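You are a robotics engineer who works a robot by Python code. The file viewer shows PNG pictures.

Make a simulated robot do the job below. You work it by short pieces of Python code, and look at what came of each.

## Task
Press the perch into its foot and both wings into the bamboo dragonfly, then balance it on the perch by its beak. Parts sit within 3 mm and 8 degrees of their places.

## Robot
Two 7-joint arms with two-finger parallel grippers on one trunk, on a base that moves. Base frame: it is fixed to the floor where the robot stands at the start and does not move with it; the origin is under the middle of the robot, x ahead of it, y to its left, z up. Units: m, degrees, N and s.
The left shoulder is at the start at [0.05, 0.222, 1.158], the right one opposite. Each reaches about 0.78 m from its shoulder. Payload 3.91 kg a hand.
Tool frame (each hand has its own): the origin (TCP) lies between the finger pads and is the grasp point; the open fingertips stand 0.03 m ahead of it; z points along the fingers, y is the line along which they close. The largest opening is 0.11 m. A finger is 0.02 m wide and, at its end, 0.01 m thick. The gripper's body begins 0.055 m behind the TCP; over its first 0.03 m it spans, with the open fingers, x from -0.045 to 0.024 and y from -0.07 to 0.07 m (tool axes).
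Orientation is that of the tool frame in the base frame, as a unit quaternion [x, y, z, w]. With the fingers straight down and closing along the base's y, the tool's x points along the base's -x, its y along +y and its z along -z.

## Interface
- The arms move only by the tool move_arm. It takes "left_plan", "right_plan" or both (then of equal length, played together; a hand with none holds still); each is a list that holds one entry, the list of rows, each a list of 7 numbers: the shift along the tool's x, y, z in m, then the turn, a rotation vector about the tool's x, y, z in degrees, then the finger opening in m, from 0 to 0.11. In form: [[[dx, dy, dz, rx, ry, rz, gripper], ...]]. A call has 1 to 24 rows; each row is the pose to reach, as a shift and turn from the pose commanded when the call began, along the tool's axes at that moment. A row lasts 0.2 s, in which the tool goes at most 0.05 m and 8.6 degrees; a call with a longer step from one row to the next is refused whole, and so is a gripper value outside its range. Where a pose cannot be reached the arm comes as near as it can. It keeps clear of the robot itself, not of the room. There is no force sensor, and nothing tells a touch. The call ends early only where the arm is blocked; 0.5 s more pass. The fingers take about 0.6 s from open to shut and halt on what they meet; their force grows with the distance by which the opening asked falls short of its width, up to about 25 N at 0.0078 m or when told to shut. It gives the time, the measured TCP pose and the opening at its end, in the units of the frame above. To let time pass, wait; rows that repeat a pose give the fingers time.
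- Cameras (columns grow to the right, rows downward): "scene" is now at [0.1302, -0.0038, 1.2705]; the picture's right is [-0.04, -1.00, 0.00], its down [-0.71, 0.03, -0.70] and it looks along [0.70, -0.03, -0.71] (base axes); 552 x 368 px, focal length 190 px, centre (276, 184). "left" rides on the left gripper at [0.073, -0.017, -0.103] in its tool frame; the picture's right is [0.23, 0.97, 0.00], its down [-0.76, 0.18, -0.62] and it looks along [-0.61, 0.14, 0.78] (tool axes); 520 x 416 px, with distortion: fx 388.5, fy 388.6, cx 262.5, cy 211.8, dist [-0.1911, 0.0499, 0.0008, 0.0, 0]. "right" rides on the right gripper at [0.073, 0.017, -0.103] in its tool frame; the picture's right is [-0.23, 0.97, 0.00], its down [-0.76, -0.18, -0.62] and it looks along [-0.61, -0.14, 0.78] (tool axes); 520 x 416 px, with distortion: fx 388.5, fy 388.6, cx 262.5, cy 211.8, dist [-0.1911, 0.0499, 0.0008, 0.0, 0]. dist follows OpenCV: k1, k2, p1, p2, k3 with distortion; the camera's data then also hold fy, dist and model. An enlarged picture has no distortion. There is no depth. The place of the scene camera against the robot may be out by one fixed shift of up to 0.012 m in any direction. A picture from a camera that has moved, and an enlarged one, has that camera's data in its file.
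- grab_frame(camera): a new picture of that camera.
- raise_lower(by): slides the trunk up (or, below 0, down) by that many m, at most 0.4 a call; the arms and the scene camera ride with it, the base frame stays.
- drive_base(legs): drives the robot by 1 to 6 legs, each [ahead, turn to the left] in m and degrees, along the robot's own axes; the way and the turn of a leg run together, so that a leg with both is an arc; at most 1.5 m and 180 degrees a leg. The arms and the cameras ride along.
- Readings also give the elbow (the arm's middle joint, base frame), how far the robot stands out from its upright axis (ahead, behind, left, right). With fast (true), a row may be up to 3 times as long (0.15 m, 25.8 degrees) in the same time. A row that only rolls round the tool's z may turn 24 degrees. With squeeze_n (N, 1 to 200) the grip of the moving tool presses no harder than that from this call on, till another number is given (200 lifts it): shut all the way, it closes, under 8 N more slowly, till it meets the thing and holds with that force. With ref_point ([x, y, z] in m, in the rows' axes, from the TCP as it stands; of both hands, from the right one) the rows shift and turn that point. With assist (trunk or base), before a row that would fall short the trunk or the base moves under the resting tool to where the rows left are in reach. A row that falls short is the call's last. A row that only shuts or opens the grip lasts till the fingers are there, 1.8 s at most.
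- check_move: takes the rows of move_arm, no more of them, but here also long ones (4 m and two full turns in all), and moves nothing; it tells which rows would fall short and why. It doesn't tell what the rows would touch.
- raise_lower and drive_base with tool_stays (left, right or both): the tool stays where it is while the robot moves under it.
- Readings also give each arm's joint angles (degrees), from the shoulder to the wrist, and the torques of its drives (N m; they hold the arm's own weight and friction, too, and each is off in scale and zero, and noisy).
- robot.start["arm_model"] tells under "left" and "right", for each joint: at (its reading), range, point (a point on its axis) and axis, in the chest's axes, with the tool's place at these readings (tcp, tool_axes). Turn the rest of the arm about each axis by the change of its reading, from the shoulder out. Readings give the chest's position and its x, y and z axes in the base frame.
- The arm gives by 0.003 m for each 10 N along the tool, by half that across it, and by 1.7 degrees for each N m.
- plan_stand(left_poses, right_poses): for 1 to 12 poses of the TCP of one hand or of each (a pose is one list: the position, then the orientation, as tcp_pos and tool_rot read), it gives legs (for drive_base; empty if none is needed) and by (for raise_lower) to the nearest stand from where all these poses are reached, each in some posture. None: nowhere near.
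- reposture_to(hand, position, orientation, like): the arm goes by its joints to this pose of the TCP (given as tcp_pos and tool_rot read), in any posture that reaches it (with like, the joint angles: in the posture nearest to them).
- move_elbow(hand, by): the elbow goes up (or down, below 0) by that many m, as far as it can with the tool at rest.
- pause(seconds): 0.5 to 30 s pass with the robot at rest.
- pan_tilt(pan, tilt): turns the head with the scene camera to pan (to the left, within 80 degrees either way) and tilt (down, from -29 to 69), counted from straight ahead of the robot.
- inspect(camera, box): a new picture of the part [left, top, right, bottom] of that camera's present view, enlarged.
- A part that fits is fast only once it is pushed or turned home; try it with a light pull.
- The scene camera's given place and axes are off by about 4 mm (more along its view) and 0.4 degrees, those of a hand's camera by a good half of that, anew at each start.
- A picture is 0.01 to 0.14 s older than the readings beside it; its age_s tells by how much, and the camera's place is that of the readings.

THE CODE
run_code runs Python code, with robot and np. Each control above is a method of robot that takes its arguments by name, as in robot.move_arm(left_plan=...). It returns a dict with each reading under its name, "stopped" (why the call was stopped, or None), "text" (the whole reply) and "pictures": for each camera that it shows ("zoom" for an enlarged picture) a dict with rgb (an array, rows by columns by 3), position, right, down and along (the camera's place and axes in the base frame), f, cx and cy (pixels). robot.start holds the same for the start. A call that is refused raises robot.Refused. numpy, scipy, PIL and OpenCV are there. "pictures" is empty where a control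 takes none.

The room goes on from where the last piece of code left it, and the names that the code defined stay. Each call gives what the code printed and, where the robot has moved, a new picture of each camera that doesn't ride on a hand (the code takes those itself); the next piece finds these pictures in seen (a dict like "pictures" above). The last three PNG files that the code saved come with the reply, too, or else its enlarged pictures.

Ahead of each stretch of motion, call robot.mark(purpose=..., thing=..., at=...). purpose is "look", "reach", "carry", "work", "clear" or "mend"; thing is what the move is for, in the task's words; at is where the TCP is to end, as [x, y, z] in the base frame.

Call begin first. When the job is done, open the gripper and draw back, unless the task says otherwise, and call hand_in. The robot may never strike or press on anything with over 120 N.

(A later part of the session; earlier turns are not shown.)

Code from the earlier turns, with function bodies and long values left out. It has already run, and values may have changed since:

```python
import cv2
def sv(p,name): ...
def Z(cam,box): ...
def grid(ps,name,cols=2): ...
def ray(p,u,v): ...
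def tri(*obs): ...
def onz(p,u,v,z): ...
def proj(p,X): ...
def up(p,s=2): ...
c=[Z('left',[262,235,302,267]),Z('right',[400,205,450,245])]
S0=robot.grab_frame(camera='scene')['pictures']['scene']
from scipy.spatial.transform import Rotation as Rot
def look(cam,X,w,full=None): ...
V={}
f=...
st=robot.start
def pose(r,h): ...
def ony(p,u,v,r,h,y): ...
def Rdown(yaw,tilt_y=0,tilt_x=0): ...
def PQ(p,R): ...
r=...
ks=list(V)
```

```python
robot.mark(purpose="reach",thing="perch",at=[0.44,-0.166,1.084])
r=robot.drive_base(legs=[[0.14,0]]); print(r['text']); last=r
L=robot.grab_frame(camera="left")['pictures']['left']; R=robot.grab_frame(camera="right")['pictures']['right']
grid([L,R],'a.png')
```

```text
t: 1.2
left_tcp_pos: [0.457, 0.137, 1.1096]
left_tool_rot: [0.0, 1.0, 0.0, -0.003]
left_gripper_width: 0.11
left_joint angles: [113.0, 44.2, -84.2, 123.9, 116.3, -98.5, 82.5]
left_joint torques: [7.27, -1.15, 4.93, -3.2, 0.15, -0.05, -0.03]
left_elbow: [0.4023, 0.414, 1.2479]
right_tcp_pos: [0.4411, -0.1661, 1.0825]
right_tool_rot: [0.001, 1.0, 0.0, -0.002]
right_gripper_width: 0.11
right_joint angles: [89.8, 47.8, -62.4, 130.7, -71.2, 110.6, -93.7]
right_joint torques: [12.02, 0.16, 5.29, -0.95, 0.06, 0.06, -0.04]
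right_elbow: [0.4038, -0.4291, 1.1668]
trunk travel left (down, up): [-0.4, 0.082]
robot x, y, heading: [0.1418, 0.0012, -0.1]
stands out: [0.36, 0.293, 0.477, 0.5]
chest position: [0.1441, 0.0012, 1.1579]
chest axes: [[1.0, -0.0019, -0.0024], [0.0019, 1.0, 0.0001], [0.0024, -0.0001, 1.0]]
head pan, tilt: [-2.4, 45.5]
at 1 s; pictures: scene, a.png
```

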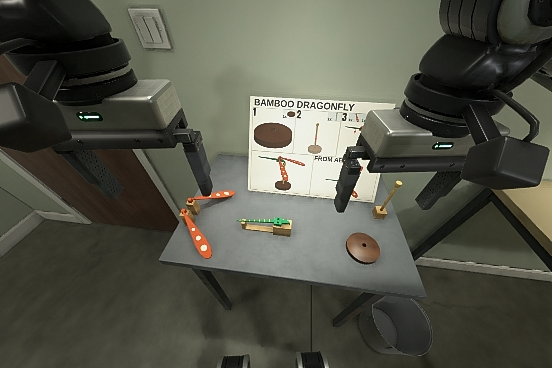

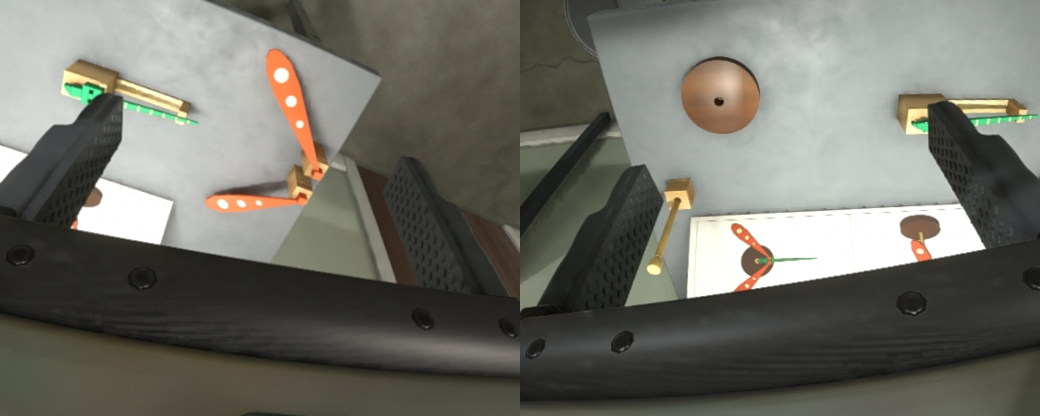

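```python
st1=last
V['s1_body']=look('scene',[0.567,-0.02,0.815],40); V['s1_tail']=look('scene',[0.572,0.05,0.815],44)
V['s1_w1']=look('scene',[0.52,0.18,0.805],70); V['s1_w2']=look('scene',[0.66,0.165,0.80],44); V['s1_root']=look('scene',[0.62,0.235,0.82],44)
V['s1_foot']=look('scene',[0.509,-0.253,0.78],56); V['s1_ph']=look('scene',[0.61,-0.339,0.81],40); V['s1_pt']=look('scene',[0.61,-0.339,0.9],40)
V['s1_tl']=look('scene',[0.4946,0.2938,0.772],40)
grid([V[k] for k in V if k.startswith('s1')],'a.png',3)
V['l1_body']=look('left',[0.567,-0.03,0.815],70); V['l1_tail']=look('left',[0.572,0.05,0.82],90)
V['l1_w1']=look('left',[0.52,0.18,0.80],120); V['l1_root']=look('left',[0.62,0.235,0.825],70); V['l1_w2']=look('left',[0.675,0.15,0.80],90); V['l1_tl']=look('left',[0.4946,0.2938,0.772],70)
grid([V[k] for k in V if k.startswith('l1')],'b.png',3)
V['r1_body']=look('right',[0.567,-0.04,0.81],70); V['r1_tail']=look('right',[0.572,0.05,0.82],90); V['r1_foot']=look('right',[0.509,-0.253,0.78],110); V['r1_ph']=look('right',[0.61,-0.339,0.81],70); V['r1_pt']=look('right',[0.61,-0.339,0.9],70);V['r1_tr']=look('right',[0.38,-0.359,0.772],70)
grid([V[k] for k in V if k.startswith('r1')],'c.png',3)
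```

```text
at 1 s; pictures: a.png, b.png, c.png
```

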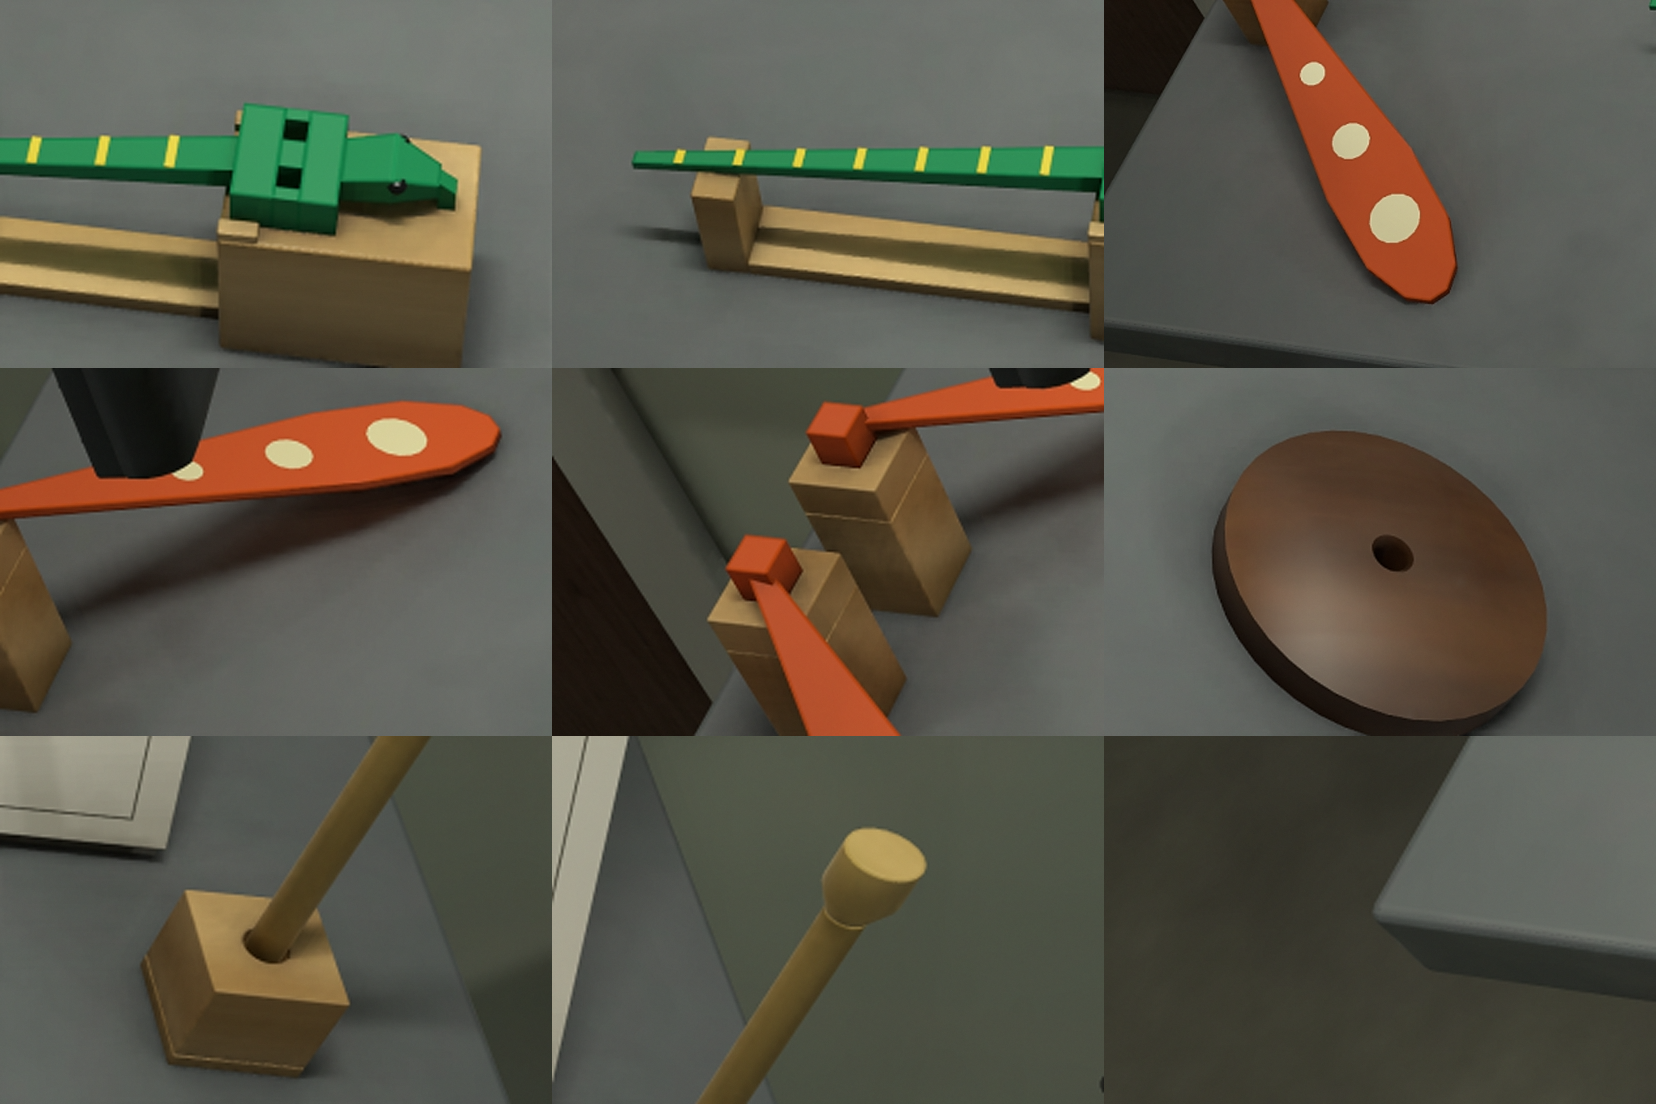

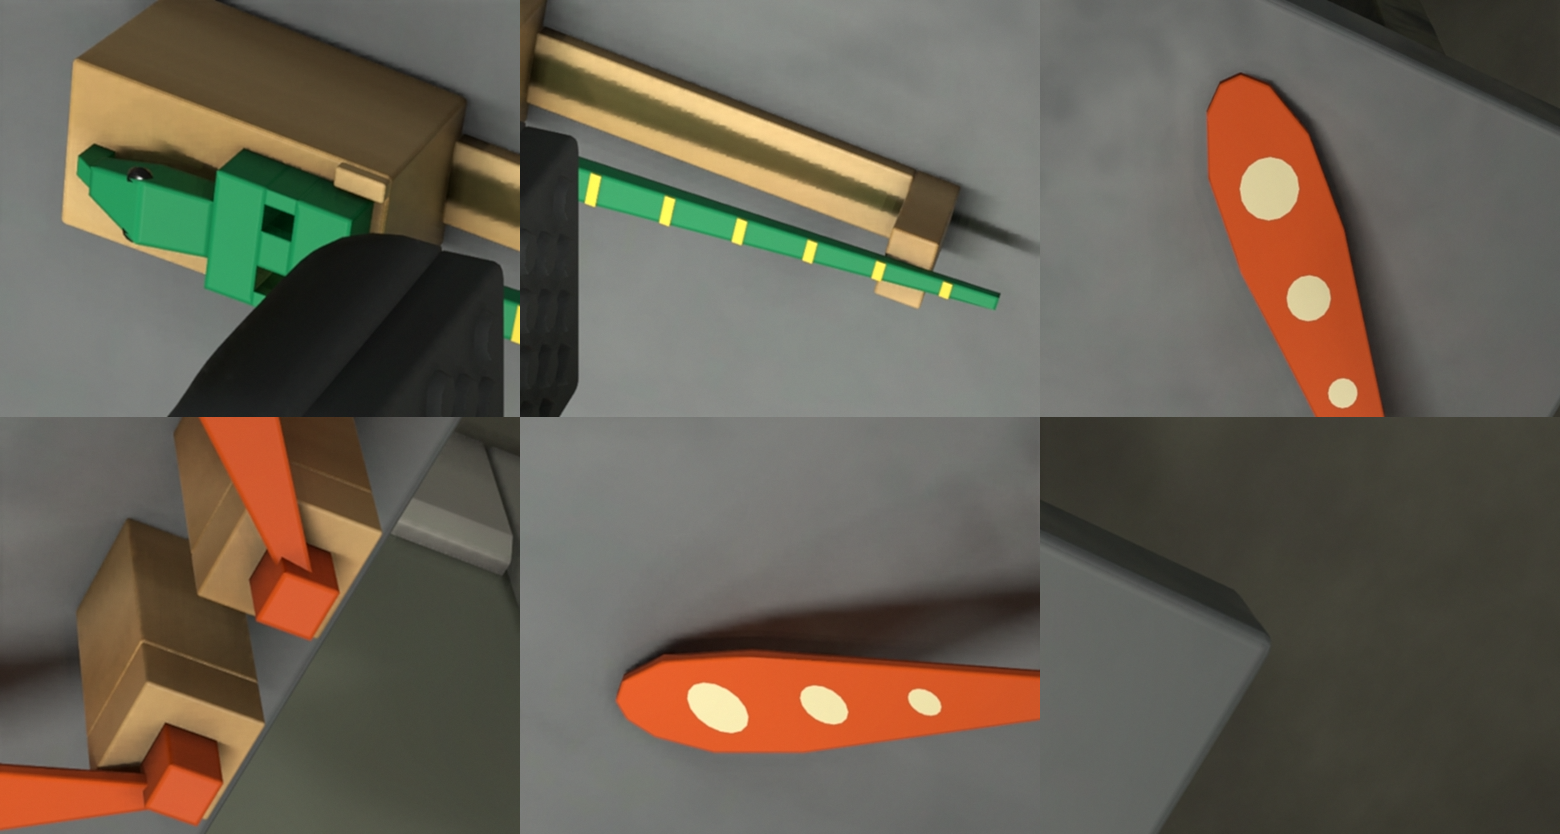

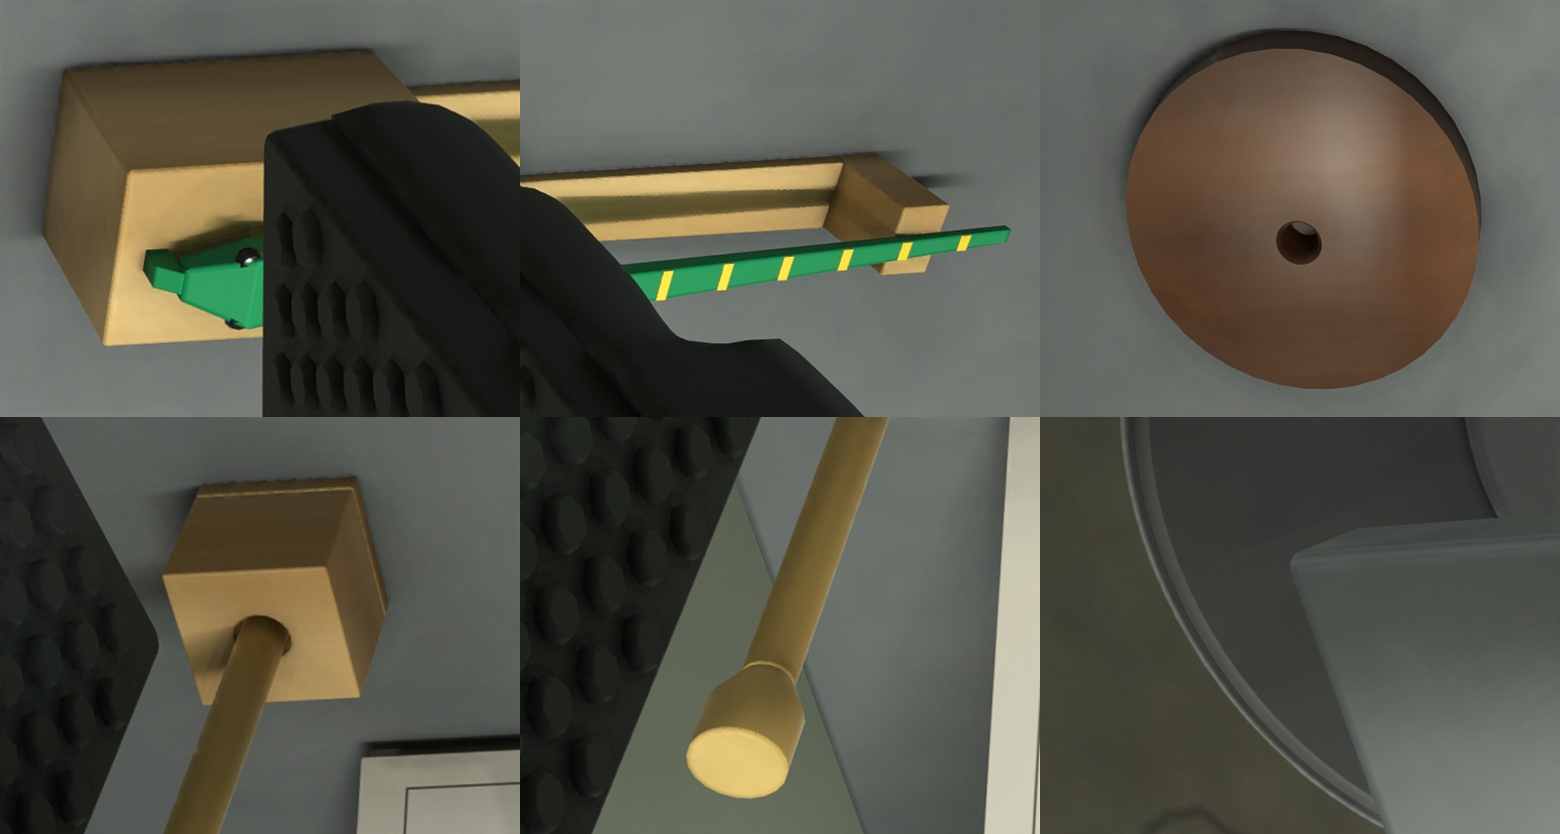

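```python
for s,ps in ((st,(V['l0_body'],V['r0_body'])),(st1,(V['l1_body'],V['r1_body']))):
  for h,p in zip(('left','right'),ps):
    t,R_=pose(s,h); print(h,R_.inv().apply(p['position']-t).round(4),R_.inv().apply([p['right'],p['down'],p['along']]).round(4).tolist(),p['position'],p['along'])
for k in ('s0_body','s1_body'): print({a:b for a,b in V[k].items() if a!='rgb'})
def blob(p,u,v,kind):
    im=p['rgb'].astype(int); r_,g,b_=im[...,0],im[...,1],im[...,2]
    if kind=='stripe': m=(r_>130)&(g>125)&(b_<0.62*g)&(g>0.85*r_)
    elif kind=='spot': m=(g>140)&(g>0.8*r_)&(b_<0.88*g)
    n,lab,stt,cen=cv2.connectedComponentsWithStats(m.astype(np.uint8))
    k=lab[int(v),int(u)]
    if k==0: print('no blob',u,v); return u,v
    if np.hypot(*(cen[k]-[u,v]))>4: print('far blob',u,v,cen[k]); return u,v
    return tuple(cen[k])
OBS=[]  # (view id, picture, name,u,v,sigma px)
def add(key,off,kind=None,sig=1.5,**pts):
    p=V[key]
    for n,(u,v) in pts.items():
        u-=off[0]; v-=off[1]; s=sig
        if kind: u,v=blob(p,u,v,kind); s=0.7
        OBS.append((key.split('_')[0],p,n,u,v,s))
add('s0_body',(0,0),'stripe',t1=(209,167),t2=(151,169),t3=(94,171),t4=(38,173))
add('s0_tail',(552,0),'stripe',t5=(806,181),t6=(750,183),t7=(695,185))
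add('s0_body',(0,0),hf=(311,149),hn=(305,182),th_rf=(269,131),th_ff=(354,139),th_fn=(347,199),th_rn=(258,191),c_fn=(456,259),c_ff=(466,172),cb_rn=(251,350))
add('s0_w1',(1104,0),'spot',a3=(1384,215),a2=(1319,109))
add('s0_w2',(0,368),'spot',b1=(195,507),b2=(289,502),b3=(387,497))
add('s0_ph',(1104,368),ph_nr=(1438,624),ph_nl=(1325,615),ph_fr=(1417,551))
add('s0_tl',(0,0),sig=3,tl=(272,181)); add('s0_tr',(552,0),sig=3,tr=(837,186))
add('l0_body',(0,0),'stripe',t1=(266,208),t2=(346,223),t3=(425,239),t4=(502,253))
add('l0_tail',(520,0),'stripe',t5=(748,225),t6=(825,240),t7=(901,255))
add('l0_body',(0,0),hn=(129,156),hf=(121,203),th_rf=(180,240),th_rn=(195,154))
add('l0_w1',(0,417),'spot',a3=(233,558),a2=(282,682),a1=(325,790))
add('l0_cube',(0,0),sig=2,A_fo=(272,286),A_ro=(349,307),A_ri=(313,367),A_fi=(231,344),ha_rn=(420,205),ha_ff=(153,281))
add('l0_tl',(1104,0),sig=3,tl=(1340,217))
add('r0_body',(0,0),'stripe',t1=(381,241),t2=(447,230))
add('r0_body',(0,0),hn=(275,238),hf=(263,279),th_fn=(227,220),th_rn=(334,216),th_rf=(314,295),th_ff=(211,298),c_fn=(82,178),c_ff=(65,282),cb_fn=(35,61),cb_rn=(261,48))
add('r0_foot',(520,0),fh=(791.5,235.5))
add('r0_ph',(1040,0),ph_nr=(1226,201),ph_nl=(1365,195),ph_fl=(1386,290),ph_fr=(1250,296))
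add('r0_tr',(0,417),sig=3,tr=(262,689))
add('s1_body',(0,0),'stripe',t1=(172,151),t2=(103,150),t3=(34,149))
add('s1_tail',(552,0),'stripe',t4=(860,158),t5=(799,158),t6=(739,157),t7=(679,157))
add('s1_body',(0,0),hf=(296,130),hn=(289,177),th_rf=(245,104),th_ff=(348,115),th_fn=(338,203),th_rn=(231,191),c_fn=(471,269),c_ff=(481,146),cb_rn=(221,347))
add('s1_w1',(1104,0),'spot',a1=(1312,73),a2=(1351,141),a3=(1394,218))
add('s1_w2',(0,368),'spot',b2=(289,454),b3=(396,437))
add('s1_root',(552,368),A_fo=(770,574),A_ro=(727,570),A_ri=(746,535),A_fi=(787,539),B_ri=(808,433),B_fi=(849,437),B_fo=(863,406),B_ro=(823,402),ha_rn=(709,618),ha_ff=(839,554),hb_rn=(790,483),hb_fn=(875,491),hbb_fn=(937,616),hbb_ff=(971,548))
add('s1_foot',(1104,368),fh=(1392.5,553))
add('s1_ph',(0,736),ph_nr=(349,1004),ph_nl=(216,992),ph_fl=(186,890),phb_nr=(302,1077))
add('s1_pt',(552,736),pt=(885,855))
add('s1_tl',(1104,736),sig=3,tl=(1374,912))
add('l1_body',(0,0),hn=(277,223),th_fn=(218,171),th_ff=(206,286),c_fn=(75,61),c_ff=(63,221),cb_rn=(466,99))
add('l1_tail',(520,0),'stripe',t2=(593,189),t3=(667,210),t4=(739,231),t5=(810,251),t6=(879,271),t7=(945,290))
add('l1_w1',(1040,0),'spot',a3=(1269,188),a2=(1308,298),a1=(1342,393))
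add('l1_root',(0,417),A_fo=(283,574),A_ro=(338,594),A_ri=(312,639),A_fi=(256,619),B_fi=(168,762),B_ri=(222,782),B_ro=(200,824),B_fo=(145,804),ha_rn=(381,531),ha_ff=(198,595),hb_rn=(264,721),hb_fn=(147,682),hbb_fn=(128,519),hbb_ff=(77,610))
add('l1_w2',(520,417),'spot',b3=(718,707),b2=(824,705),b1=(924,701))
add('l1_tl',(1040,417),sig=3,tl=(1271,644))
add('r1_body',(0,0),c_fn=(129,170),c_ff=(105,345),cb_fn=(65,69),cb_rn=(371,49))
add('r1_tail',(520,0),'stripe',t2=(665,285),t3=(725,276),t4=(786,268),t5=(845,259),t6=(905,251),t7=(964,243))
add('r1_foot',(1040,0),fh=(1299,243))
add('r1_ph',(0,417),ph_nr=(164,575),ph_nl=(328,568),ph_fl=(360,696),ph_fr=(203,705),phb_nr=(200,486))
add('r1_pt',(520,417),pt=(737,763))
add('r1_tr',(1040,417),sig=3,tr=(1291,567))
# pad corners: tool-frame points
FING=[('left',f[0],(0.0095,-0.055,0.03),396,103),('left',f[0],(-0.0095,-0.055,0.03),396,292),('left',f[1],(0.0095,0.055,0.03),143,92),('left',f[1],(-0.0095,0.055,0.03),56,251),
('right',f[2],(0.0095,-0.055,0.03),269,79),('right',f[2],(-0.0095,-0.055,0.03),357,245),('right',f[3],(0.0095,0.055,0.03),83,99),('right',f[3],(-0.0095,0.055,0.03),81,288)]
print(len(OBS))
```

```text
left [ 0.0734 -0.017  -0.1032] [[0.2282, 0.9737, 0.0005], [-0.7604, 0.1784, -0.6246], [-0.6081, 0.1422, 0.781]] [0.24   0.1201 1.2124] [ 0.6081  0.1422 -0.781 ]
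right [ 0.0744  0.0161 -0.103 ] [[-0.2252, 0.9743, -0.0013], [-0.7599, -0.1765, -0.6256], [-0.6099, -0.1399, 0.7801]] [ 0.2252 -0.1496  1.1866] [ 0.6083 -0.1399 -0.7813]
left [ 0.0725 -0.0172 -0.1012] [[0.2251, 0.9744, -0.001], [-0.7614, 0.1753, -0.6242], [-0.608, 0.1413, 0.7813]] [0.3851 0.1198 1.2112] [ 0.6033  0.1413 -0.7849]
right [ 0.0723  0.0163 -0.1035] [[-0.2282, 0.9736, 0.0008], [-0.7608, -0.1778, -0.6242], [-0.6076, -0.143, 0.7813]] [ 0.3692 -0.1497  1.1863] [ 0.6042 -0.1442 -0.7837]
{'position': array([ 0.1302, -0.0038,  1.2705]), 'right': array([-0.0421, -0.9991,  0.    ]), 'down': array([-0.7118,  0.03  , -0.7017]), 'along': array([ 0.7011, -0.0295, -0.7125]), 'f': 2588.7, 'cx': 303.3, 'cy': 163.6, 'age_s': 0.102, 'cam': 'scene'}
{'position': array([ 0.2746, -0.0042,  1.2701]), 'right': array([-0.0439, -0.999 ,  0.    ]), 'down': array([-0.7138,  0.0314, -0.6997]), 'along': array([ 0.699 , -0.0307, -0.7145]), 'f': 2621.1, 'cx': 262.2, 'cy': -354.2, 'age_s': 0.115, 'cam': 'scene'}
158
at 1 s; pictures: none, as the robot has not moved
```

```python
from scipy.optimize import least_squares
def ortho(M):
    U,_,Vt=np.linalg.svd(M); return U@Vt
def mount(h):
    s=1 if h=='left' else -1
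    al=np.array([-0.6081,s*0.1425,0.7810]); al/=np.linalg.norm(al)
    rt=np.array([s*0.1425,0.6081,0]); rt/=np.linalg.norm(rt)
    return np.array([0.073,-s*0.0171,-0.103]),np.stack([rt,np.cross(al,rt),al],1)
CAM={'s':'scene','l':'left','r':'right'}
def campose(p): return np.array(p['position'],float),ortho(np.stack([p['right'],p['down'],p['along']],1))
def comp(t,Rm,e): return t+Rm@e[:3]*1e-3, Rm@Rot.from_rotvec(np.radians(e[3:])).as_matrix()
def pj(p,t,Rm,X):
    q=(np.array(X)-t)@Rm; return np.stack([p['cx']+p['f']*q[...,0]/q[...,2],p['cy']+p['f']*q[...,1]/q[...,2]],-1)
E={c_:np.zeros(6) for c_ in 'slr'}; N={}; PT={}
def BA(verbose=True):
    views=sorted({o[0] for o in OBS}); cnt={}
    for o in OBS: cnt.setdefault(o[2],set()).add(o[0])
    names=sorted(n for n in cnt if len(cnt[n])>1); ob=[o for o in OBS if o[2] in names]
    for n in names:
        if n not in PT: PT[n]=tri(*[(o[1],o[3],o[4]) for o in ob if o[2]==n])[0]
    base={}
    for o in ob: base.setdefault(o[0],campose(o[1]))
    vi=np.array([views.index(o[0]) for o in ob]); ni=np.array([names.index(o[2]) for o in ob])
    F=np.array([[o[1]['f'],o[1]['cx'],o[1]['cy'],o[3],o[4],o[5]] for o in ob])
    x0=np.concatenate([E[c_] for c_ in 'slr']+[N.get(v,np.zeros(6)) for v in views]+[PT[n]*1e3 for n in names])
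    def un(x): return {c_:x[6*i:6*i+6] for i,c_ in enumerate('slr')},{v:x[18+6*i:24+6*i] for i,v in enumerate(views)},x[18+6*len(views):].reshape(-1,3)*1e-3
    def res(x):
        e,n,X=un(x); TR=[comp(*comp(*base[v],n[v]),e[v[0]]) for v in views]
        T=np.array([a for a,_ in TR])[vi]; RR=np.array([a for _,a in TR])[vi]
        q=np.einsum('ni,nij->nj',X[ni]-T,RR)
        o=[(np.stack([F[:,1]+F[:,0]*q[:,0]/q[:,2]-F[:,3],F[:,2]+F[:,0]*q[:,1]/q[:,2]-F[:,4]],1)/F[:,5:6]).ravel()]
        for h,p,Xf,u,v in FING: o.append((pj(p,*comp(*mount(h),e[h[0]]),Xf)-[u,v])/4.0)
        o+= [e['s']/[6,6,7,.3,.3,.3],e['l']/[2,2,3,.2,.2,.2],e['r']/[2,2,3,.2,.2,.2]]+[n[v]/[.5,.5,.5,.1,.1,.1] for v in views]
        return np.concatenate(o)
    s=least_squares(res,x0,loss='soft_l1',f_scale=2.0)
    e,n,X=un(s.x); E.update(e); N.update(n); PT.update({k:X[i] for i,k in enumerate(names)})
    rr=s.fun[:2*len(ob)].reshape(-1,2)
    if verbose:
        print('rms',rr.std(), 'fing',s.fun[2*len(ob):2*len(ob)+2*len(FING)].round(1))
        print([(o[0],o[2],r_.round(1).tolist()) for o,r_ in zip(ob,rr) if np.abs(r_).max()>2.5])
        for k in E: print(k,E[k].round(2))
        for k in N: print(k,N[k].round(2))
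BA()
for k in PT: print(k,(PT[k]*1e3).round(1))
```

```text
rms 0.41067751560701937 fing [ 0.2 -0.1  0.2  0.2 -0.7 -0.3 -0.2  0.  -0.3 -0.  -0.  -0.1  0.2  0.2
  0.4 -0.2]
[]
s [ 4.89 -1.64  6.4   0.03 -0.07 -0.21]
l [ 0.39  1.32  0.44  0.12 -0.2  -0.11]
r [-0.74 -2.57  2.94  0.15 -0.14  0.1 ]
l0 [0.14 0.03 0.29 0.03 0.01 0.02]
l1 [ 0.17  0.17 -0.64 -0.01 -0.02 -0.03]
r0 [-0.19  0.06  0.12  0.   -0.09  0.05]
r1 [-0.06 -0.18  0.19  0.03  0.03 -0.04]
s0 [-0.   -0.1   0.38  0.05  0.01 -0.  ]
s1 [ 0.04  0.08 -0.34 -0.05 -0.01 -0.02]
A_fi [612.4 230.4 836.8]
A_fo [604.5 232.8 834.9]
A_ri [613.9 240.1 836.7]
A_ro [605.3 241.8 835.7]
B_fi [643.5 225.3 834.9]
B_fo [651.2 223.4 837. ]
B_ri [644.7 234.9 835.7]
B_ro [653.4 233.6 836.5]
a1 [561.4 203.3 811.3]
a2 [541.1 188.3 800.6]
a3 [518.4 171.6 788.4]
b1 [679.8 182.6 812.1]
b2 [693.8 161.8 801.3]
b3 [709.3 138.5 789.4]
c_ff [577.6 -66.4 815.3]
c_fn [549.6 -61.8 814.6]
cb_fn [549.  -61.6 774.5]
cb_rn [557.7 -12.8 773.6]
fh [ 506.  -253.1  795.1]
ha_ff [617.1 223.5 824.6]
ha_rn [599.6 248.4 824.3]
hb_fn [635.8 220.3 824.1]
hb_rn [639.4 241.7 823.5]
hbb_ff [655.4 216.1 774.5]
hbb_fn [635.3 220.2 773.2]
hf [575.4 -28.7 826.6]
hn [564.2 -26.8 826.8]
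ph_fl [ 628.8 -331.4  801.5]
ph_fr [ 624.4 -359.2  801.3]
ph_nl [ 602.  -326.9  800.9]
ph_nr [ 597.1 -354.2  801.1]
phb_nr [ 595.7 -353.5  776. ]
pt [ 615.8 -345.3  915.3]
t1 [573.8  -3.8 823. ]
t2 [576.2  10.1 820.5]
t3 [578.5  24.  818. ]
t4 [580.9  37.9 815.5]
t5 [583.3  51.8 813. ]
t6 [585.8  65.8 810.5]
t7 [588.1  79.7 808. ]
th_ff [578.3 -39.2 826.6]
th_fn [558.2 -36.1 826. ]
th_rf [581.9 -18.5 826.8]
th_rn [561.4 -15.2 826.5]
tl [498.  289.4 771.1]
tr [ 386.1 -364.4  772.3]
at 1 s; pictures: none, as the robot has not moved
```

```python
from scipy.ndimage import map_coordinates, gaussian_filter
for k in V: V[k]['view']=k.split('_')[0]
def cam(p):
    v=p['view']; return comp(*comp(*campose(p),N.get(v,np.zeros(6))),E[v[0]])
def PJ(p,X): return pj(p,*cam(p),X)
def RAY(p,u,v):
    t,Rm=cam(p); d=Rm@np.array([(u-p['cx'])/p['f'],(v-p['cy'])/p['f'],1]); return t,d/np.linalg.norm(d)
def TRI(*obs):
    A=np.zeros((3,3));b_=np.zeros(3);rs=[RAY(*o) for o in obs]
    for o,d in rs:
        M=np.eye(3)-np.outer(d,d);A+=M;b_+=M@o
    X=np.linalg.solve(A,b_)
    return X,[round(float(np.linalg.norm((np.eye(3)-np.outer(d,d))@(X-o)))*1000,2) for o,d in rs]
def ONZ(p,u,v,z):
    o,d=RAY(p,u,v); return o+d*(z-o[2])/d[2]
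def feat(p,kind):
    key='_f'+kind
    if key not in p:
        im=gaussian_filter(p['rgb'].astype(float),(1,1,0)); 
        p[key]={'rgb':im,'rb':(im[...,0]-im[...,2])[...,None],'rg':(im[...,0]-im[...,1])[...,None]}[kind]
    return p[key]
def edge(p,uv,n,w,kind='rgb',thr=2.0):
    im=feat(p,kind); s=np.arange(-w,w+.01,.25); q=uv[None]+s[:,None]*n[None]
    H,W=im.shape[:2]
    if q.min()<2 or q[:,0].max()>W-3 or q[:,1].max()>H-3: return None
    pr=np.stack([map_coordinates(im[...,c_],[q[:,1],q[:,0]],order=1) for c_ in range(im.shape[2])],1)
    g=np.linalg.norm(np.gradient(gaussian_filter(pr,(2,0)),axis=0),axis=1)*4; k=g.argmax()
    if g[k]<thr or k<2 or k>len(s)-3: return None
    return q[k]
def cyl_sil(p,A,B,r,ts):
    t,_=cam(p); ax=(B-A)/np.linalg.norm(B-A); out=[]
    for sg in (1,-1):
        C=A+np.outer(ts,B-A); n=np.cross(ax,C-t); n/=np.linalg.norm(n,axis=1)[:,None]; out.append(PJ(p,C+sg*r*n))
    return out
def fit_rod(ps,A,B,r,w=10,it=3,kind='rb',fixr=False):
    """A,B end points (z fixed); fits xy of both and r"""
    x=np.array([A[0],A[1],B[0],B[1],r])*1e3
    mk=lambda x:(np.array([x[0]*1e-3,x[1]*1e-3,A[2]]),np.array([x[2]*1e-3,x[3]*1e-3,B[2]]),r if fixr else x[4]*1e-3)
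    for i in range(it):
        a_,b_,r_=mk(x); pts=[]
        for p in ps:
            for si,sl in enumerate(cyl_sil(p,a_,b_,r_,np.linspace(0,1,40))):
                d=sl[-1]-sl[0]; d/=np.linalg.norm(d); n=np.array([-d[1],d[0]])
                e=[edge(p,q,n,w if i==0 else 4,kind) for q in sl]; e=[q for q in e if q is not None]
                if len(e)>2: pts.append((p,si,np.array(e)))
        def res(x):
            a_,b_,r_=mk(x); o=[]
            for p,si,e in pts:
                sl=cyl_sil(p,a_,b_,r_,np.array([0,1.]))[si]; d=sl[1]-sl[0]; d/=np.linalg.norm(d); o.append((e-sl[0])@np.array([-d[1],d[0]]))
            return np.concatenate(o)
        s=least_squares(res,x,loss='cauchy',f_scale=1.0); x=s.x
    print('rod fit: n',len(s.fun),'med',np.median(np.abs(s.fun)).round(2))
    return mk(x)
def circ(C,r,n=48,Rm=np.eye(3)):
    a_=np.linspace(0,2*np.pi,n,endpoint=False); return np.array(C)+r*np.stack([np.cos(a_),np.sin(a_),0*a_],1)@Rm.T
def fit_circle(ps,C,r,w=6,it=3,kind='rgb',fixz=False,fixr=False):
    x=np.array([*C,r])*1e3
    mk=lambda x:(np.array([x[0],x[1],C[2]*1e3 if fixz else x[2]])*1e-3,r if fixr else x[3]*1e-3)
    for i in range(it):
        c_,r_=mk(x); pts=[]
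        for p in ps:
            q=PJ(p,circ(c_,r_)); d=np.roll(q,-1,0)-np.roll(q,1,0); d/=np.linalg.norm(d,axis=1)[:,None]; n=np.stack([-d[:,1],d[:,0]],1)
            e=[(k,edge(p,q[k],n[k],w if i==0 else 3,kind,1.0)) for k in range(len(q))]; e=[z for z in e if z[1] is not None]
            if e: ix=[z[0] for z in e]; pts.append((p,ix,np.array([z[1] for z in e]),n[ix]))
        def res(x): return np.concatenate([((PJ(p,circ(*mk(x)))[ix]-e)*n).sum(1) for p,ix,e,n in pts])
        s=least_squares(res,x,loss='cauchy',f_scale=1.0); x=s.x
    print('circle fit: n',len(s.fun),'med',np.median(np.abs(s.fun)).round(2))
    return mk(x)
A_,B_,r_=fit_rod([V[k] for k in ('r0_ph','s0_ph','s1_ph','s1_pt','r1_ph','r1_pt')],np.array([.6135,-.3433,.806]),np.array([.6153,-.3449,.895]),.004)
print(A_,B_,r_,np.degrees((B_-A_)[:2]/(B_-A_)[2]))
print('top',fit_circle([V['s1_pt'],V['r1_pt']],PT['pt'],.0065))
print('hole',fit_circle([V['s1_foot'],V['r1_foot'],V['r0_foot']],PT['fh'],.0048))
print('rim',fit_circle([V['s1_foot'],V['r1_foot'],V['r0_foot']],[.506,-.253,.785],.041,w=14))
S1=robot.grab_frame(camera='scene')['pictures']['scene']
print('sheet top right',tri((S0,375.7,87),(S1,397,103)),'top left',tri((S0,252.7,81),(S1,249,96.5)))
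print('sheet bottom right',TRI((V['r1_ph'],362,757-417),(V['s1_ph'],165,849-736)))
```

```text
rod fit: n 242 med 0.48
[ 0.61380224 -0.34343398  0.806     ] [ 0.61702135 -0.34638697  0.895     ] 0.004001786866797906 [ 2.07237243 -1.90105817]
circle fit: n 96 med 0.51
top (array([ 0.6161982 , -0.3455577 ,  0.91499887]), np.float64(0.00723873613815333))
circle fit: n 144 med 0.48
hole (array([ 0.50574389, -0.25307135,  0.79523552]), np.float64(0.005376555056114121))
circle fit: n 144 med 0.38
rim (array([ 0.50576382, -0.25307468,  0.78706043]), np.float64(0.04233741559502162))
sheet top right (array([ 0.8022, -0.3716,  1.0437]), [1.6, 1.6]) top left (array([0.8406, 0.0475, 1.0551]), [1.4, 1.4])
sheet bottom right (array([ 0.65946656, -0.34827871,  0.77694477]), [0.1, 0.1])
at 1 s; pictures: none, as the robot has not moved
```

```python
from scipy.spatial.transform import Slerp
def tcp_from_view(p):
    h=CAM[p['view'][0]]; t,Rm=comp(*campose(p),N.get(p['view'],np.zeros(6))); mt,mR=mount(h)
    Rt=Rm@mR.T; return t-Rt@mt,Rot.from_matrix(Rt)
cmd={'left':list(tcp_from_view(V['l1_body']))+[0.11],'right':list(tcp_from_view(V['r1_foot']))+[0.11]}
for h in cmd: print(h,cmd[h][0].round(4),(cmd[h][1]*Rdown(0).inv()).as_rotvec(degrees=True).round(2))
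def path(h,wps,n=None,blend=0.03,vmax=0.04,wmax=7.5,ease=True):
    """wps: (pos,Rot,grip); corners rounded; returns list of poses"""
    W=[tuple(cmd[h])]+[(np.array(w[0],float),w[1],w[2]) for w in wps]; R0=W[0][1]
    Q=np.array([np.r_[w[0],(R0.inv()*w[1]).as_rotvec(degrees=True),w[2]] for w in W])
    dist=lambda a,b:max(np.linalg.norm((b-a)[:3]),np.linalg.norm((b-a)[3:6])*vmax/wmax,1e-6)
    pts=[Q[0]]
    for i in range(1,len(Q)-1):
        a=Q[i]+(Q[i-1]-Q[i])*min(0.5,blend/dist(Q[i-1],Q[i])); b_=Q[i]+(Q[i+1]-Q[i])*min(0.5,blend/dist(Q[i],Q[i+1]))
        pts+=[(1-t)**2*a+2*t*(1-t)*Q[i]+t*t*b_ for t in np.linspace(0,1,12)]
    pts=np.array(pts+[Q[-1]]); s=np.r_[0,np.cumsum([dist(a,b_) for a,b_ in zip(pts[:-1],pts[1:])])]
    if n is None: n=max(2,int(np.ceil(s[-1]*(1.5 if ease else 1)/vmax)))
    t=np.arange(1,n+1)/n; u=(3*t*t-2*t**3) if ease else t
    o=np.stack([np.interp(u*s[-1],s,pts[:,k]) for k in range(7)],1)
    return [(q[:3],R0*Rot.from_rotvec(q[3:6],degrees=True),q[6]) for q in o]
def rows(h,ps):
    t,R0,_=cmd[h]
    return [[[float(x) for x in np.r_[R0.inv().apply(p-t),(R0.inv()*R_).as_rotvec(degrees=True),np.clip(g,0,.11)]] for p,R_,g in ps]]
def run(check=False,**kw):
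    global last
    hs={h:kw.pop(h) for h in ('left','right') if h in kw}
    plans={h+'_plan':rows(h,ps) for h,ps in hs.items()}
    if check: print(robot.check_move(**plans)['text']); return
    r=robot.move_arm(**plans,**kw); last=r
    for h,ps in hs.items():
        cmd[h]=list(ps[-1]); t,R_=pose(r,h)
        print(h,'rows',len(ps),'cmd',(cmd[h][0]*1e3).round(1),'meas-cmd mm',((t-cmd[h][0])*1e3).round(1),'deg',(R_*cmd[h][1].inv()).as_rotvec(degrees=True).round(2),'grip',r[h+'_gripper_width'],'q',r[h+'_joint angles'],'tau',r[h+'_joint torques'])
    print('t',r['t'],'stopped',r['stopped'],'chest',r['chest position'])
    if r['stopped']: print(r['text'])
    return r
def align(R0,zdir):
    z=R0.apply([0,0,1]); zd=np.array(zdir,float)/np.linalg.norm(zdir); ax=np.cross(z,zd); s=np.linalg.norm(ax)
    return R0 if s<1e-9 else Rot.from_rotvec(ax/s*np.arctan2(s,z@zd))*R0
pax=np.array([0.022,-0.020,1.]); pax/=np.linalg.norm(pax); ptop=np.array([0.6162,-0.3456,0.915])
Rp=align(Rdown(0),-pax)
ps=path('right',[(ptop+pax*0.10+[-0.01,0.01,0],Rp,0.045),(ptop+pax*0.05,Rp,0.04)],blend=0.05)
run(check=True,right=ps)
robot.mark(purpose="reach",thing="perch",at=list(map(float,ptop-pax*0.005)))
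run(right=ps)
def snap(view,items):
    c_=CAM[view[0]]; full=robot.grab_frame(camera=c_)['pictures'][c_]; full['view']=view; V[view+'_full']=full; out=[]
    for nm,(X,w) in items.items():
        z=look(c_,X,w,full); z['view']=view; V[view+'_'+nm]=z; out.append(z)
    return [full]+out
def ov(p,*sets,col=(0,255,255)):
    im=p['rgb'].copy()
    for S in sets:
        for q in np.atleast_2d(PJ(p,np.array(S))):
            if np.abs(q).max()<5000: cv2.circle(im,(int(q[0]*16),int(q[1]*16)),16,col,-1,cv2.LINE_AA,4)
    return im
a=snap('r2',dict(pt=(ptop,110),ph=([.613,-.343,.80],110)))
s_=snap('s2',dict(pt=(ptop+[0,0,.01],50),foot=([0.506,-0.253,0.785],56),body=([0.567,-0.02,0.815],40)))
grid([a[0],ov(a[1],circ(ptop,.00724,16)),ov(a[2],[PT[k] for k in PT if k.startswith('ph')]),ov(s_[1],circ(ptop,.00724,16)),ov(s_[2],circ([0.50574,-0.25307,0.7952],.0054,12)),ov(s_[3],[PT[k] for k in PT])],'a.png',3)
t,R_=tcp_from_view(a[1]); print((t-cmd['right'][0])*1e3,(R_*cmd['right'][1].inv()).as_rotvec(degrees=True))
```

```text
left [0.4572 0.1368 1.1083] [ 0.02  0.37 -0.16]
right [ 0.4416 -0.167   1.0827] [-0.03  0.29 -0.07]
every row is in reach
right rows 12 cmd [ 617.3 -346.6  965. ] meas-cmd mm [1.  2.3 0.7] deg [ 0.   -0.11 -0.  ] grip 0.0397 q [82.2, 59.3, -79.5, 88.3, -92.5, 94.1, -151.5] tau [14.78, 0.9, 7.0, 1.0, -0.01, 0.13, 0.0]
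t 4.1 stopped None chest [0.1412, -0.0003, 1.158]
[-0.90020662  0.58198131  0.8634474 ] [-0.02688638 -0.02913617  0.12395929]
at 4 s; pictures: scene, a.png
```

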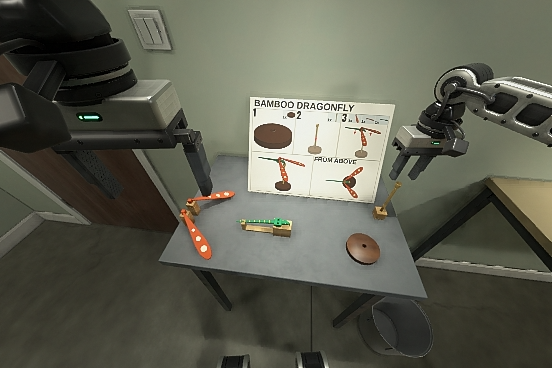

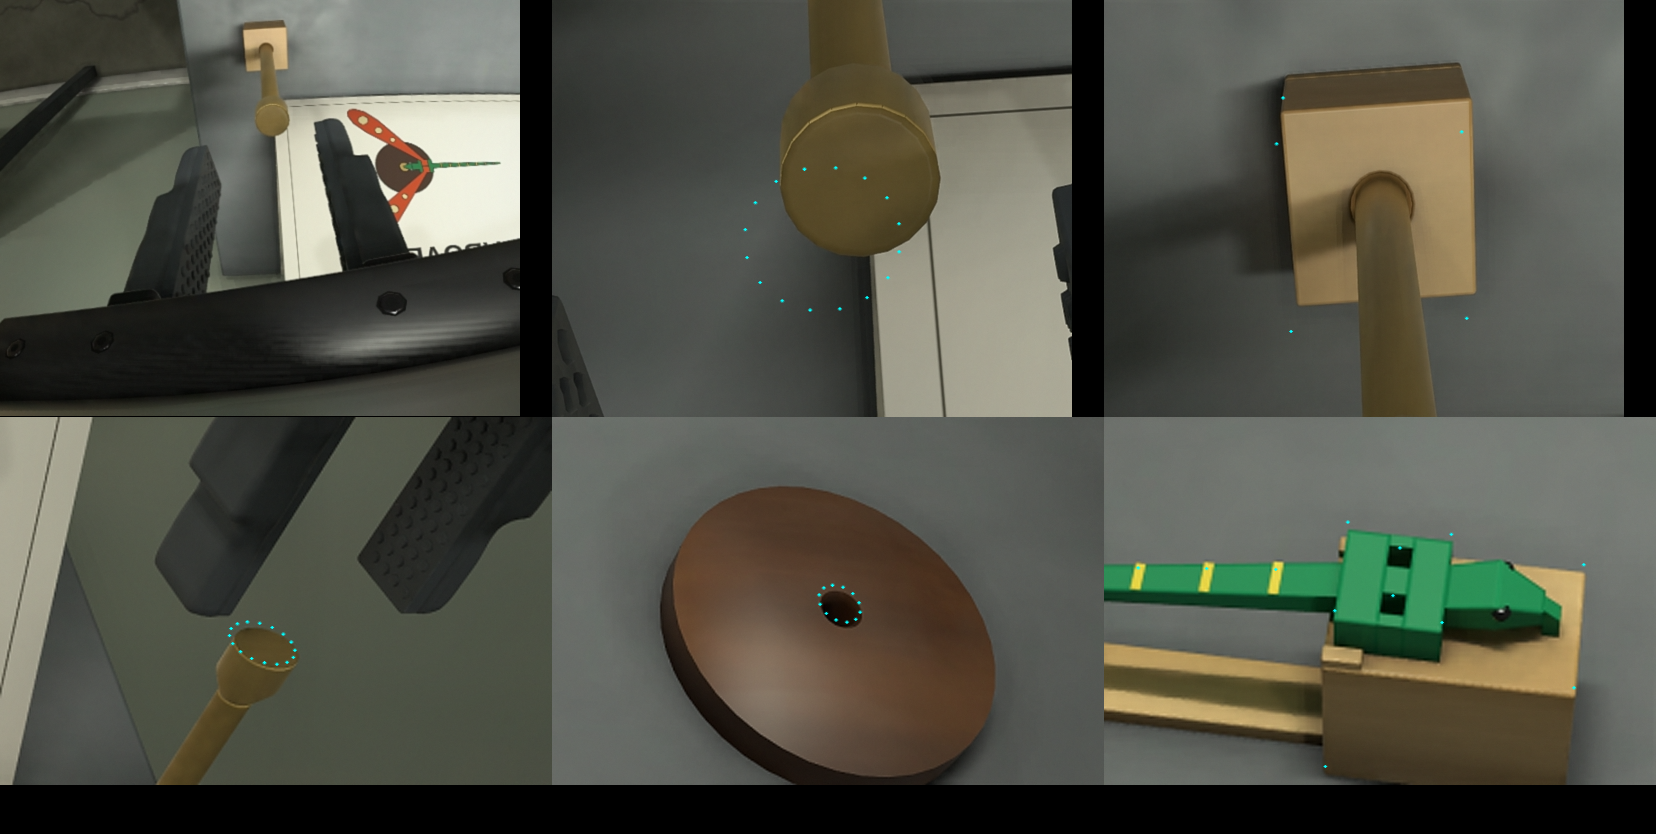

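```python
add('r2_pt',(552,0),pt=(859.5,181))
add('r2_ph',(1104,0),ph_nr=(1281,112),ph_nl=(1472,100),ph_fl=(1476,293),ph_fr=(1297,305),phb_nr=(1285,76))
add('s2_pt',(0,417),pt=(264,648))
add('s2_foot',(552,417),fh=(841,608.5))
add('s2_body',(1104,417),'stripe',t1=(1276,577),t2=(1206,576),t3=(1138,576))
add('s2_body',(1104,417),hf=(1400,556),hn=(1393,603),th_rf=(1349,531),th_ff=(1452,542),c_fn=(1575,696),c_ff=(1585,573))
print({a_:b_ for a_,b_ in V['s2_pt'].items() if a_!='rgb'})
print({a_:b_ for a_,b_ in V['r2_pt'].items() if a_!='rgb'})
BA()
for k in ('pt','fh','hn','hf','ph_nr','ph_fl','tl','tr','cb_fn'): print(k,(PT[k]*1e3).round(1))
```

```text
{'position': array([ 0.2721, -0.0041,  1.2705]), 'right': array([-0.0439, -0.999 ,  0.    ]), 'down': array([-0.7118,  0.0313, -0.7017]), 'along': array([ 0.701 , -0.0308, -0.7125]), 'f': 2055.8, 'cx': -1066.1, 'cy': 238.1, 'age_s': 0.11, 'cam': 'scene', 'view': 's2'}
{'position': array([ 0.5456, -0.3311,  1.0707]), 'right': array([0.2262, 0.9739, 0.0141]), 'down': array([ 0.774 , -0.1885,  0.6045]), 'along': array([ 0.5914, -0.1258, -0.7965]), 'f': 1775.0, 'cx': 262.3, 'cy': 603.8, 'age_s': 0.103, 'cam': 'right', 'view': 'r2'}
rms 0.4125013870467949 fing [ 0.3  0.2  0.3  0.4 -0.7 -0.5 -0.1 -0.  -0.4  0.  -0.1  0.   0.1  0.1
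  0.4 -0.3]
[]
s [ 4.89 -1.52  6.76  0.04 -0.01 -0.16]
l [ 0.72  1.58  0.39  0.22 -0.33 -0.06]
r [-0.65 -2.34  3.    0.24 -0.16  0.12]
l0 [ 0.08  0.04  0.28  0.02 -0.01  0.03]
l1 [ 0.05 -0.02 -0.82  0.04 -0.05 -0.02]
r0 [-0.1   0.06  0.17 -0.02 -0.06  0.03]
r1 [ 0.09 -0.31 -0.06  0.12  0.01 -0.01]
s0 [-0.04 -0.06  0.5   0.04 -0.   -0.02]
s1 [ 0.08  0.18 -0.69 -0.12 -0.01 -0.01]
r2 [ 0.02  0.24  0.26 -0.05  0.02  0.01]
s2 [-0.01 -0.13  0.15  0.07  0.01  0.01]
pt [ 609.4 -340.7  920.6]
fh [ 503.5 -251.9  797.9]
hn [562.2 -27.2 828.5]
hf [573.2 -29.1 828.4]
ph_nr [ 593.1 -351.8  804.6]
ph_fl [ 624.8 -329.3  804.9]
tl [496.8 287.6 772.8]
tr [ 384.5 -362.5  775.1]
cb_fn [546.6 -61.9 776.9]
at 4 s; pictures: none, as the robot has not moved
```

```python
A_,B_,r_=fit_rod([V[k] for k in ('r0_ph','s0_ph','s1_ph','s1_pt','r1_ph','r1_pt','r2_pt','r2_ph','s2_pt')],np.array([.609,-.3405,.809]),np.array([.6094,-.3407,.899]),.004)
print(A_,B_,r_,np.degrees((B_-A_)[:2]/(B_-A_)[2]))
print('top',fit_circle([V['s1_pt'],V['r1_pt'],V['r2_pt'],V['s2_pt']],PT['pt'],.007))
print('hole',fit_circle([V['s1_foot'],V['r1_foot'],V['r0_foot'],V['s2_foot']],PT['fh'],.0053))
t,R_=tcp_from_view(V['r2_pt']); print(t,(t-cmd['right'][0])*1e3,(R_*cmd['right'][1].inv()).as_rotvec(degrees=True))
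```

```text
rod fit: n 348 med 0.72
[ 0.60917922 -0.34082808  0.809     ] [ 0.60904853 -0.34058572  0.899     ] 0.003987293097261424 [-0.08320069  0.15429066]
circle fit: n 192 med 0.74
top (array([ 0.60942133, -0.34068925,  0.92055358]), np.float64(0.007069937606619816))
circle fit: n 192 med 0.27
hole (array([ 0.50344184, -0.25195967,  0.79784275]), np.float64(0.005329589434115432))
[ 0.61684597 -0.34606479  0.96585186] [-0.45354072  0.53477281  0.87394051] [-0.01812676 -0.0873775   0.12277777]
at 4 s; pictures: none, as the robot has not moved
```

```python
OFF={'right':np.array([0,0.8,0.7])*1e-3,'left':np.zeros(3)}
gp=np.array([0.6093,-0.3407,0.9160])-OFF['right']; R0=Rdown(0)
ps=path('right',[(gp+[0,0,0.025],R0,0.036),(gp,R0,0.03)],n=5,blend=0.015)
ps+= [(gp,R0,0.0)]
robot.mark(purpose="reach",thing="perch",at=list(map(float,gp)))
run(right=ps)
a=snap('r3',dict(pt=([0.6093,-0.3407,0.915],150),ph=([.609,-.3405,.805],110)))
s_=snap('s3',dict(pt=([0.6093,-0.3407,0.9],50),ph=([.609,-.3405,.81],40)))
grid([a[0],ov(a[1],circ(PT['pt'],.00707,16)),ov(a[2],[PT[k] for k in PT if k.startswith('ph')]),ov(s_[1],circ(PT['pt'],.00707,16)),s_[2]],'a.png',3)
t,R_=tcp_from_view(a[1]); print((t-cmd['right'][0])*1e3,(R_*cmd['right'][1].inv()).as_rotvec(degrees=True))
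```

```text
right rows 6 cmd [ 609.3 -341.5  915.3] meas-cmd mm [-1.1  1.1  0.5] deg [ 0.11 -0.34  0.11] grip 0.013 q [76.7, 60.5, -81.4, 91.9, -96.7, 86.8, -148.9] tau [15.21, 1.25, 6.94, 1.09, -0.01, 0.04, -0.01]
t 5.9 stopped None chest [0.1411, -0.0003, 1.158]
[-0.79357281  1.37212551  1.16074989] [ 0.09677996 -0.22658095 -0.00127956]
at 6 s; pictures: scene, a.png
```

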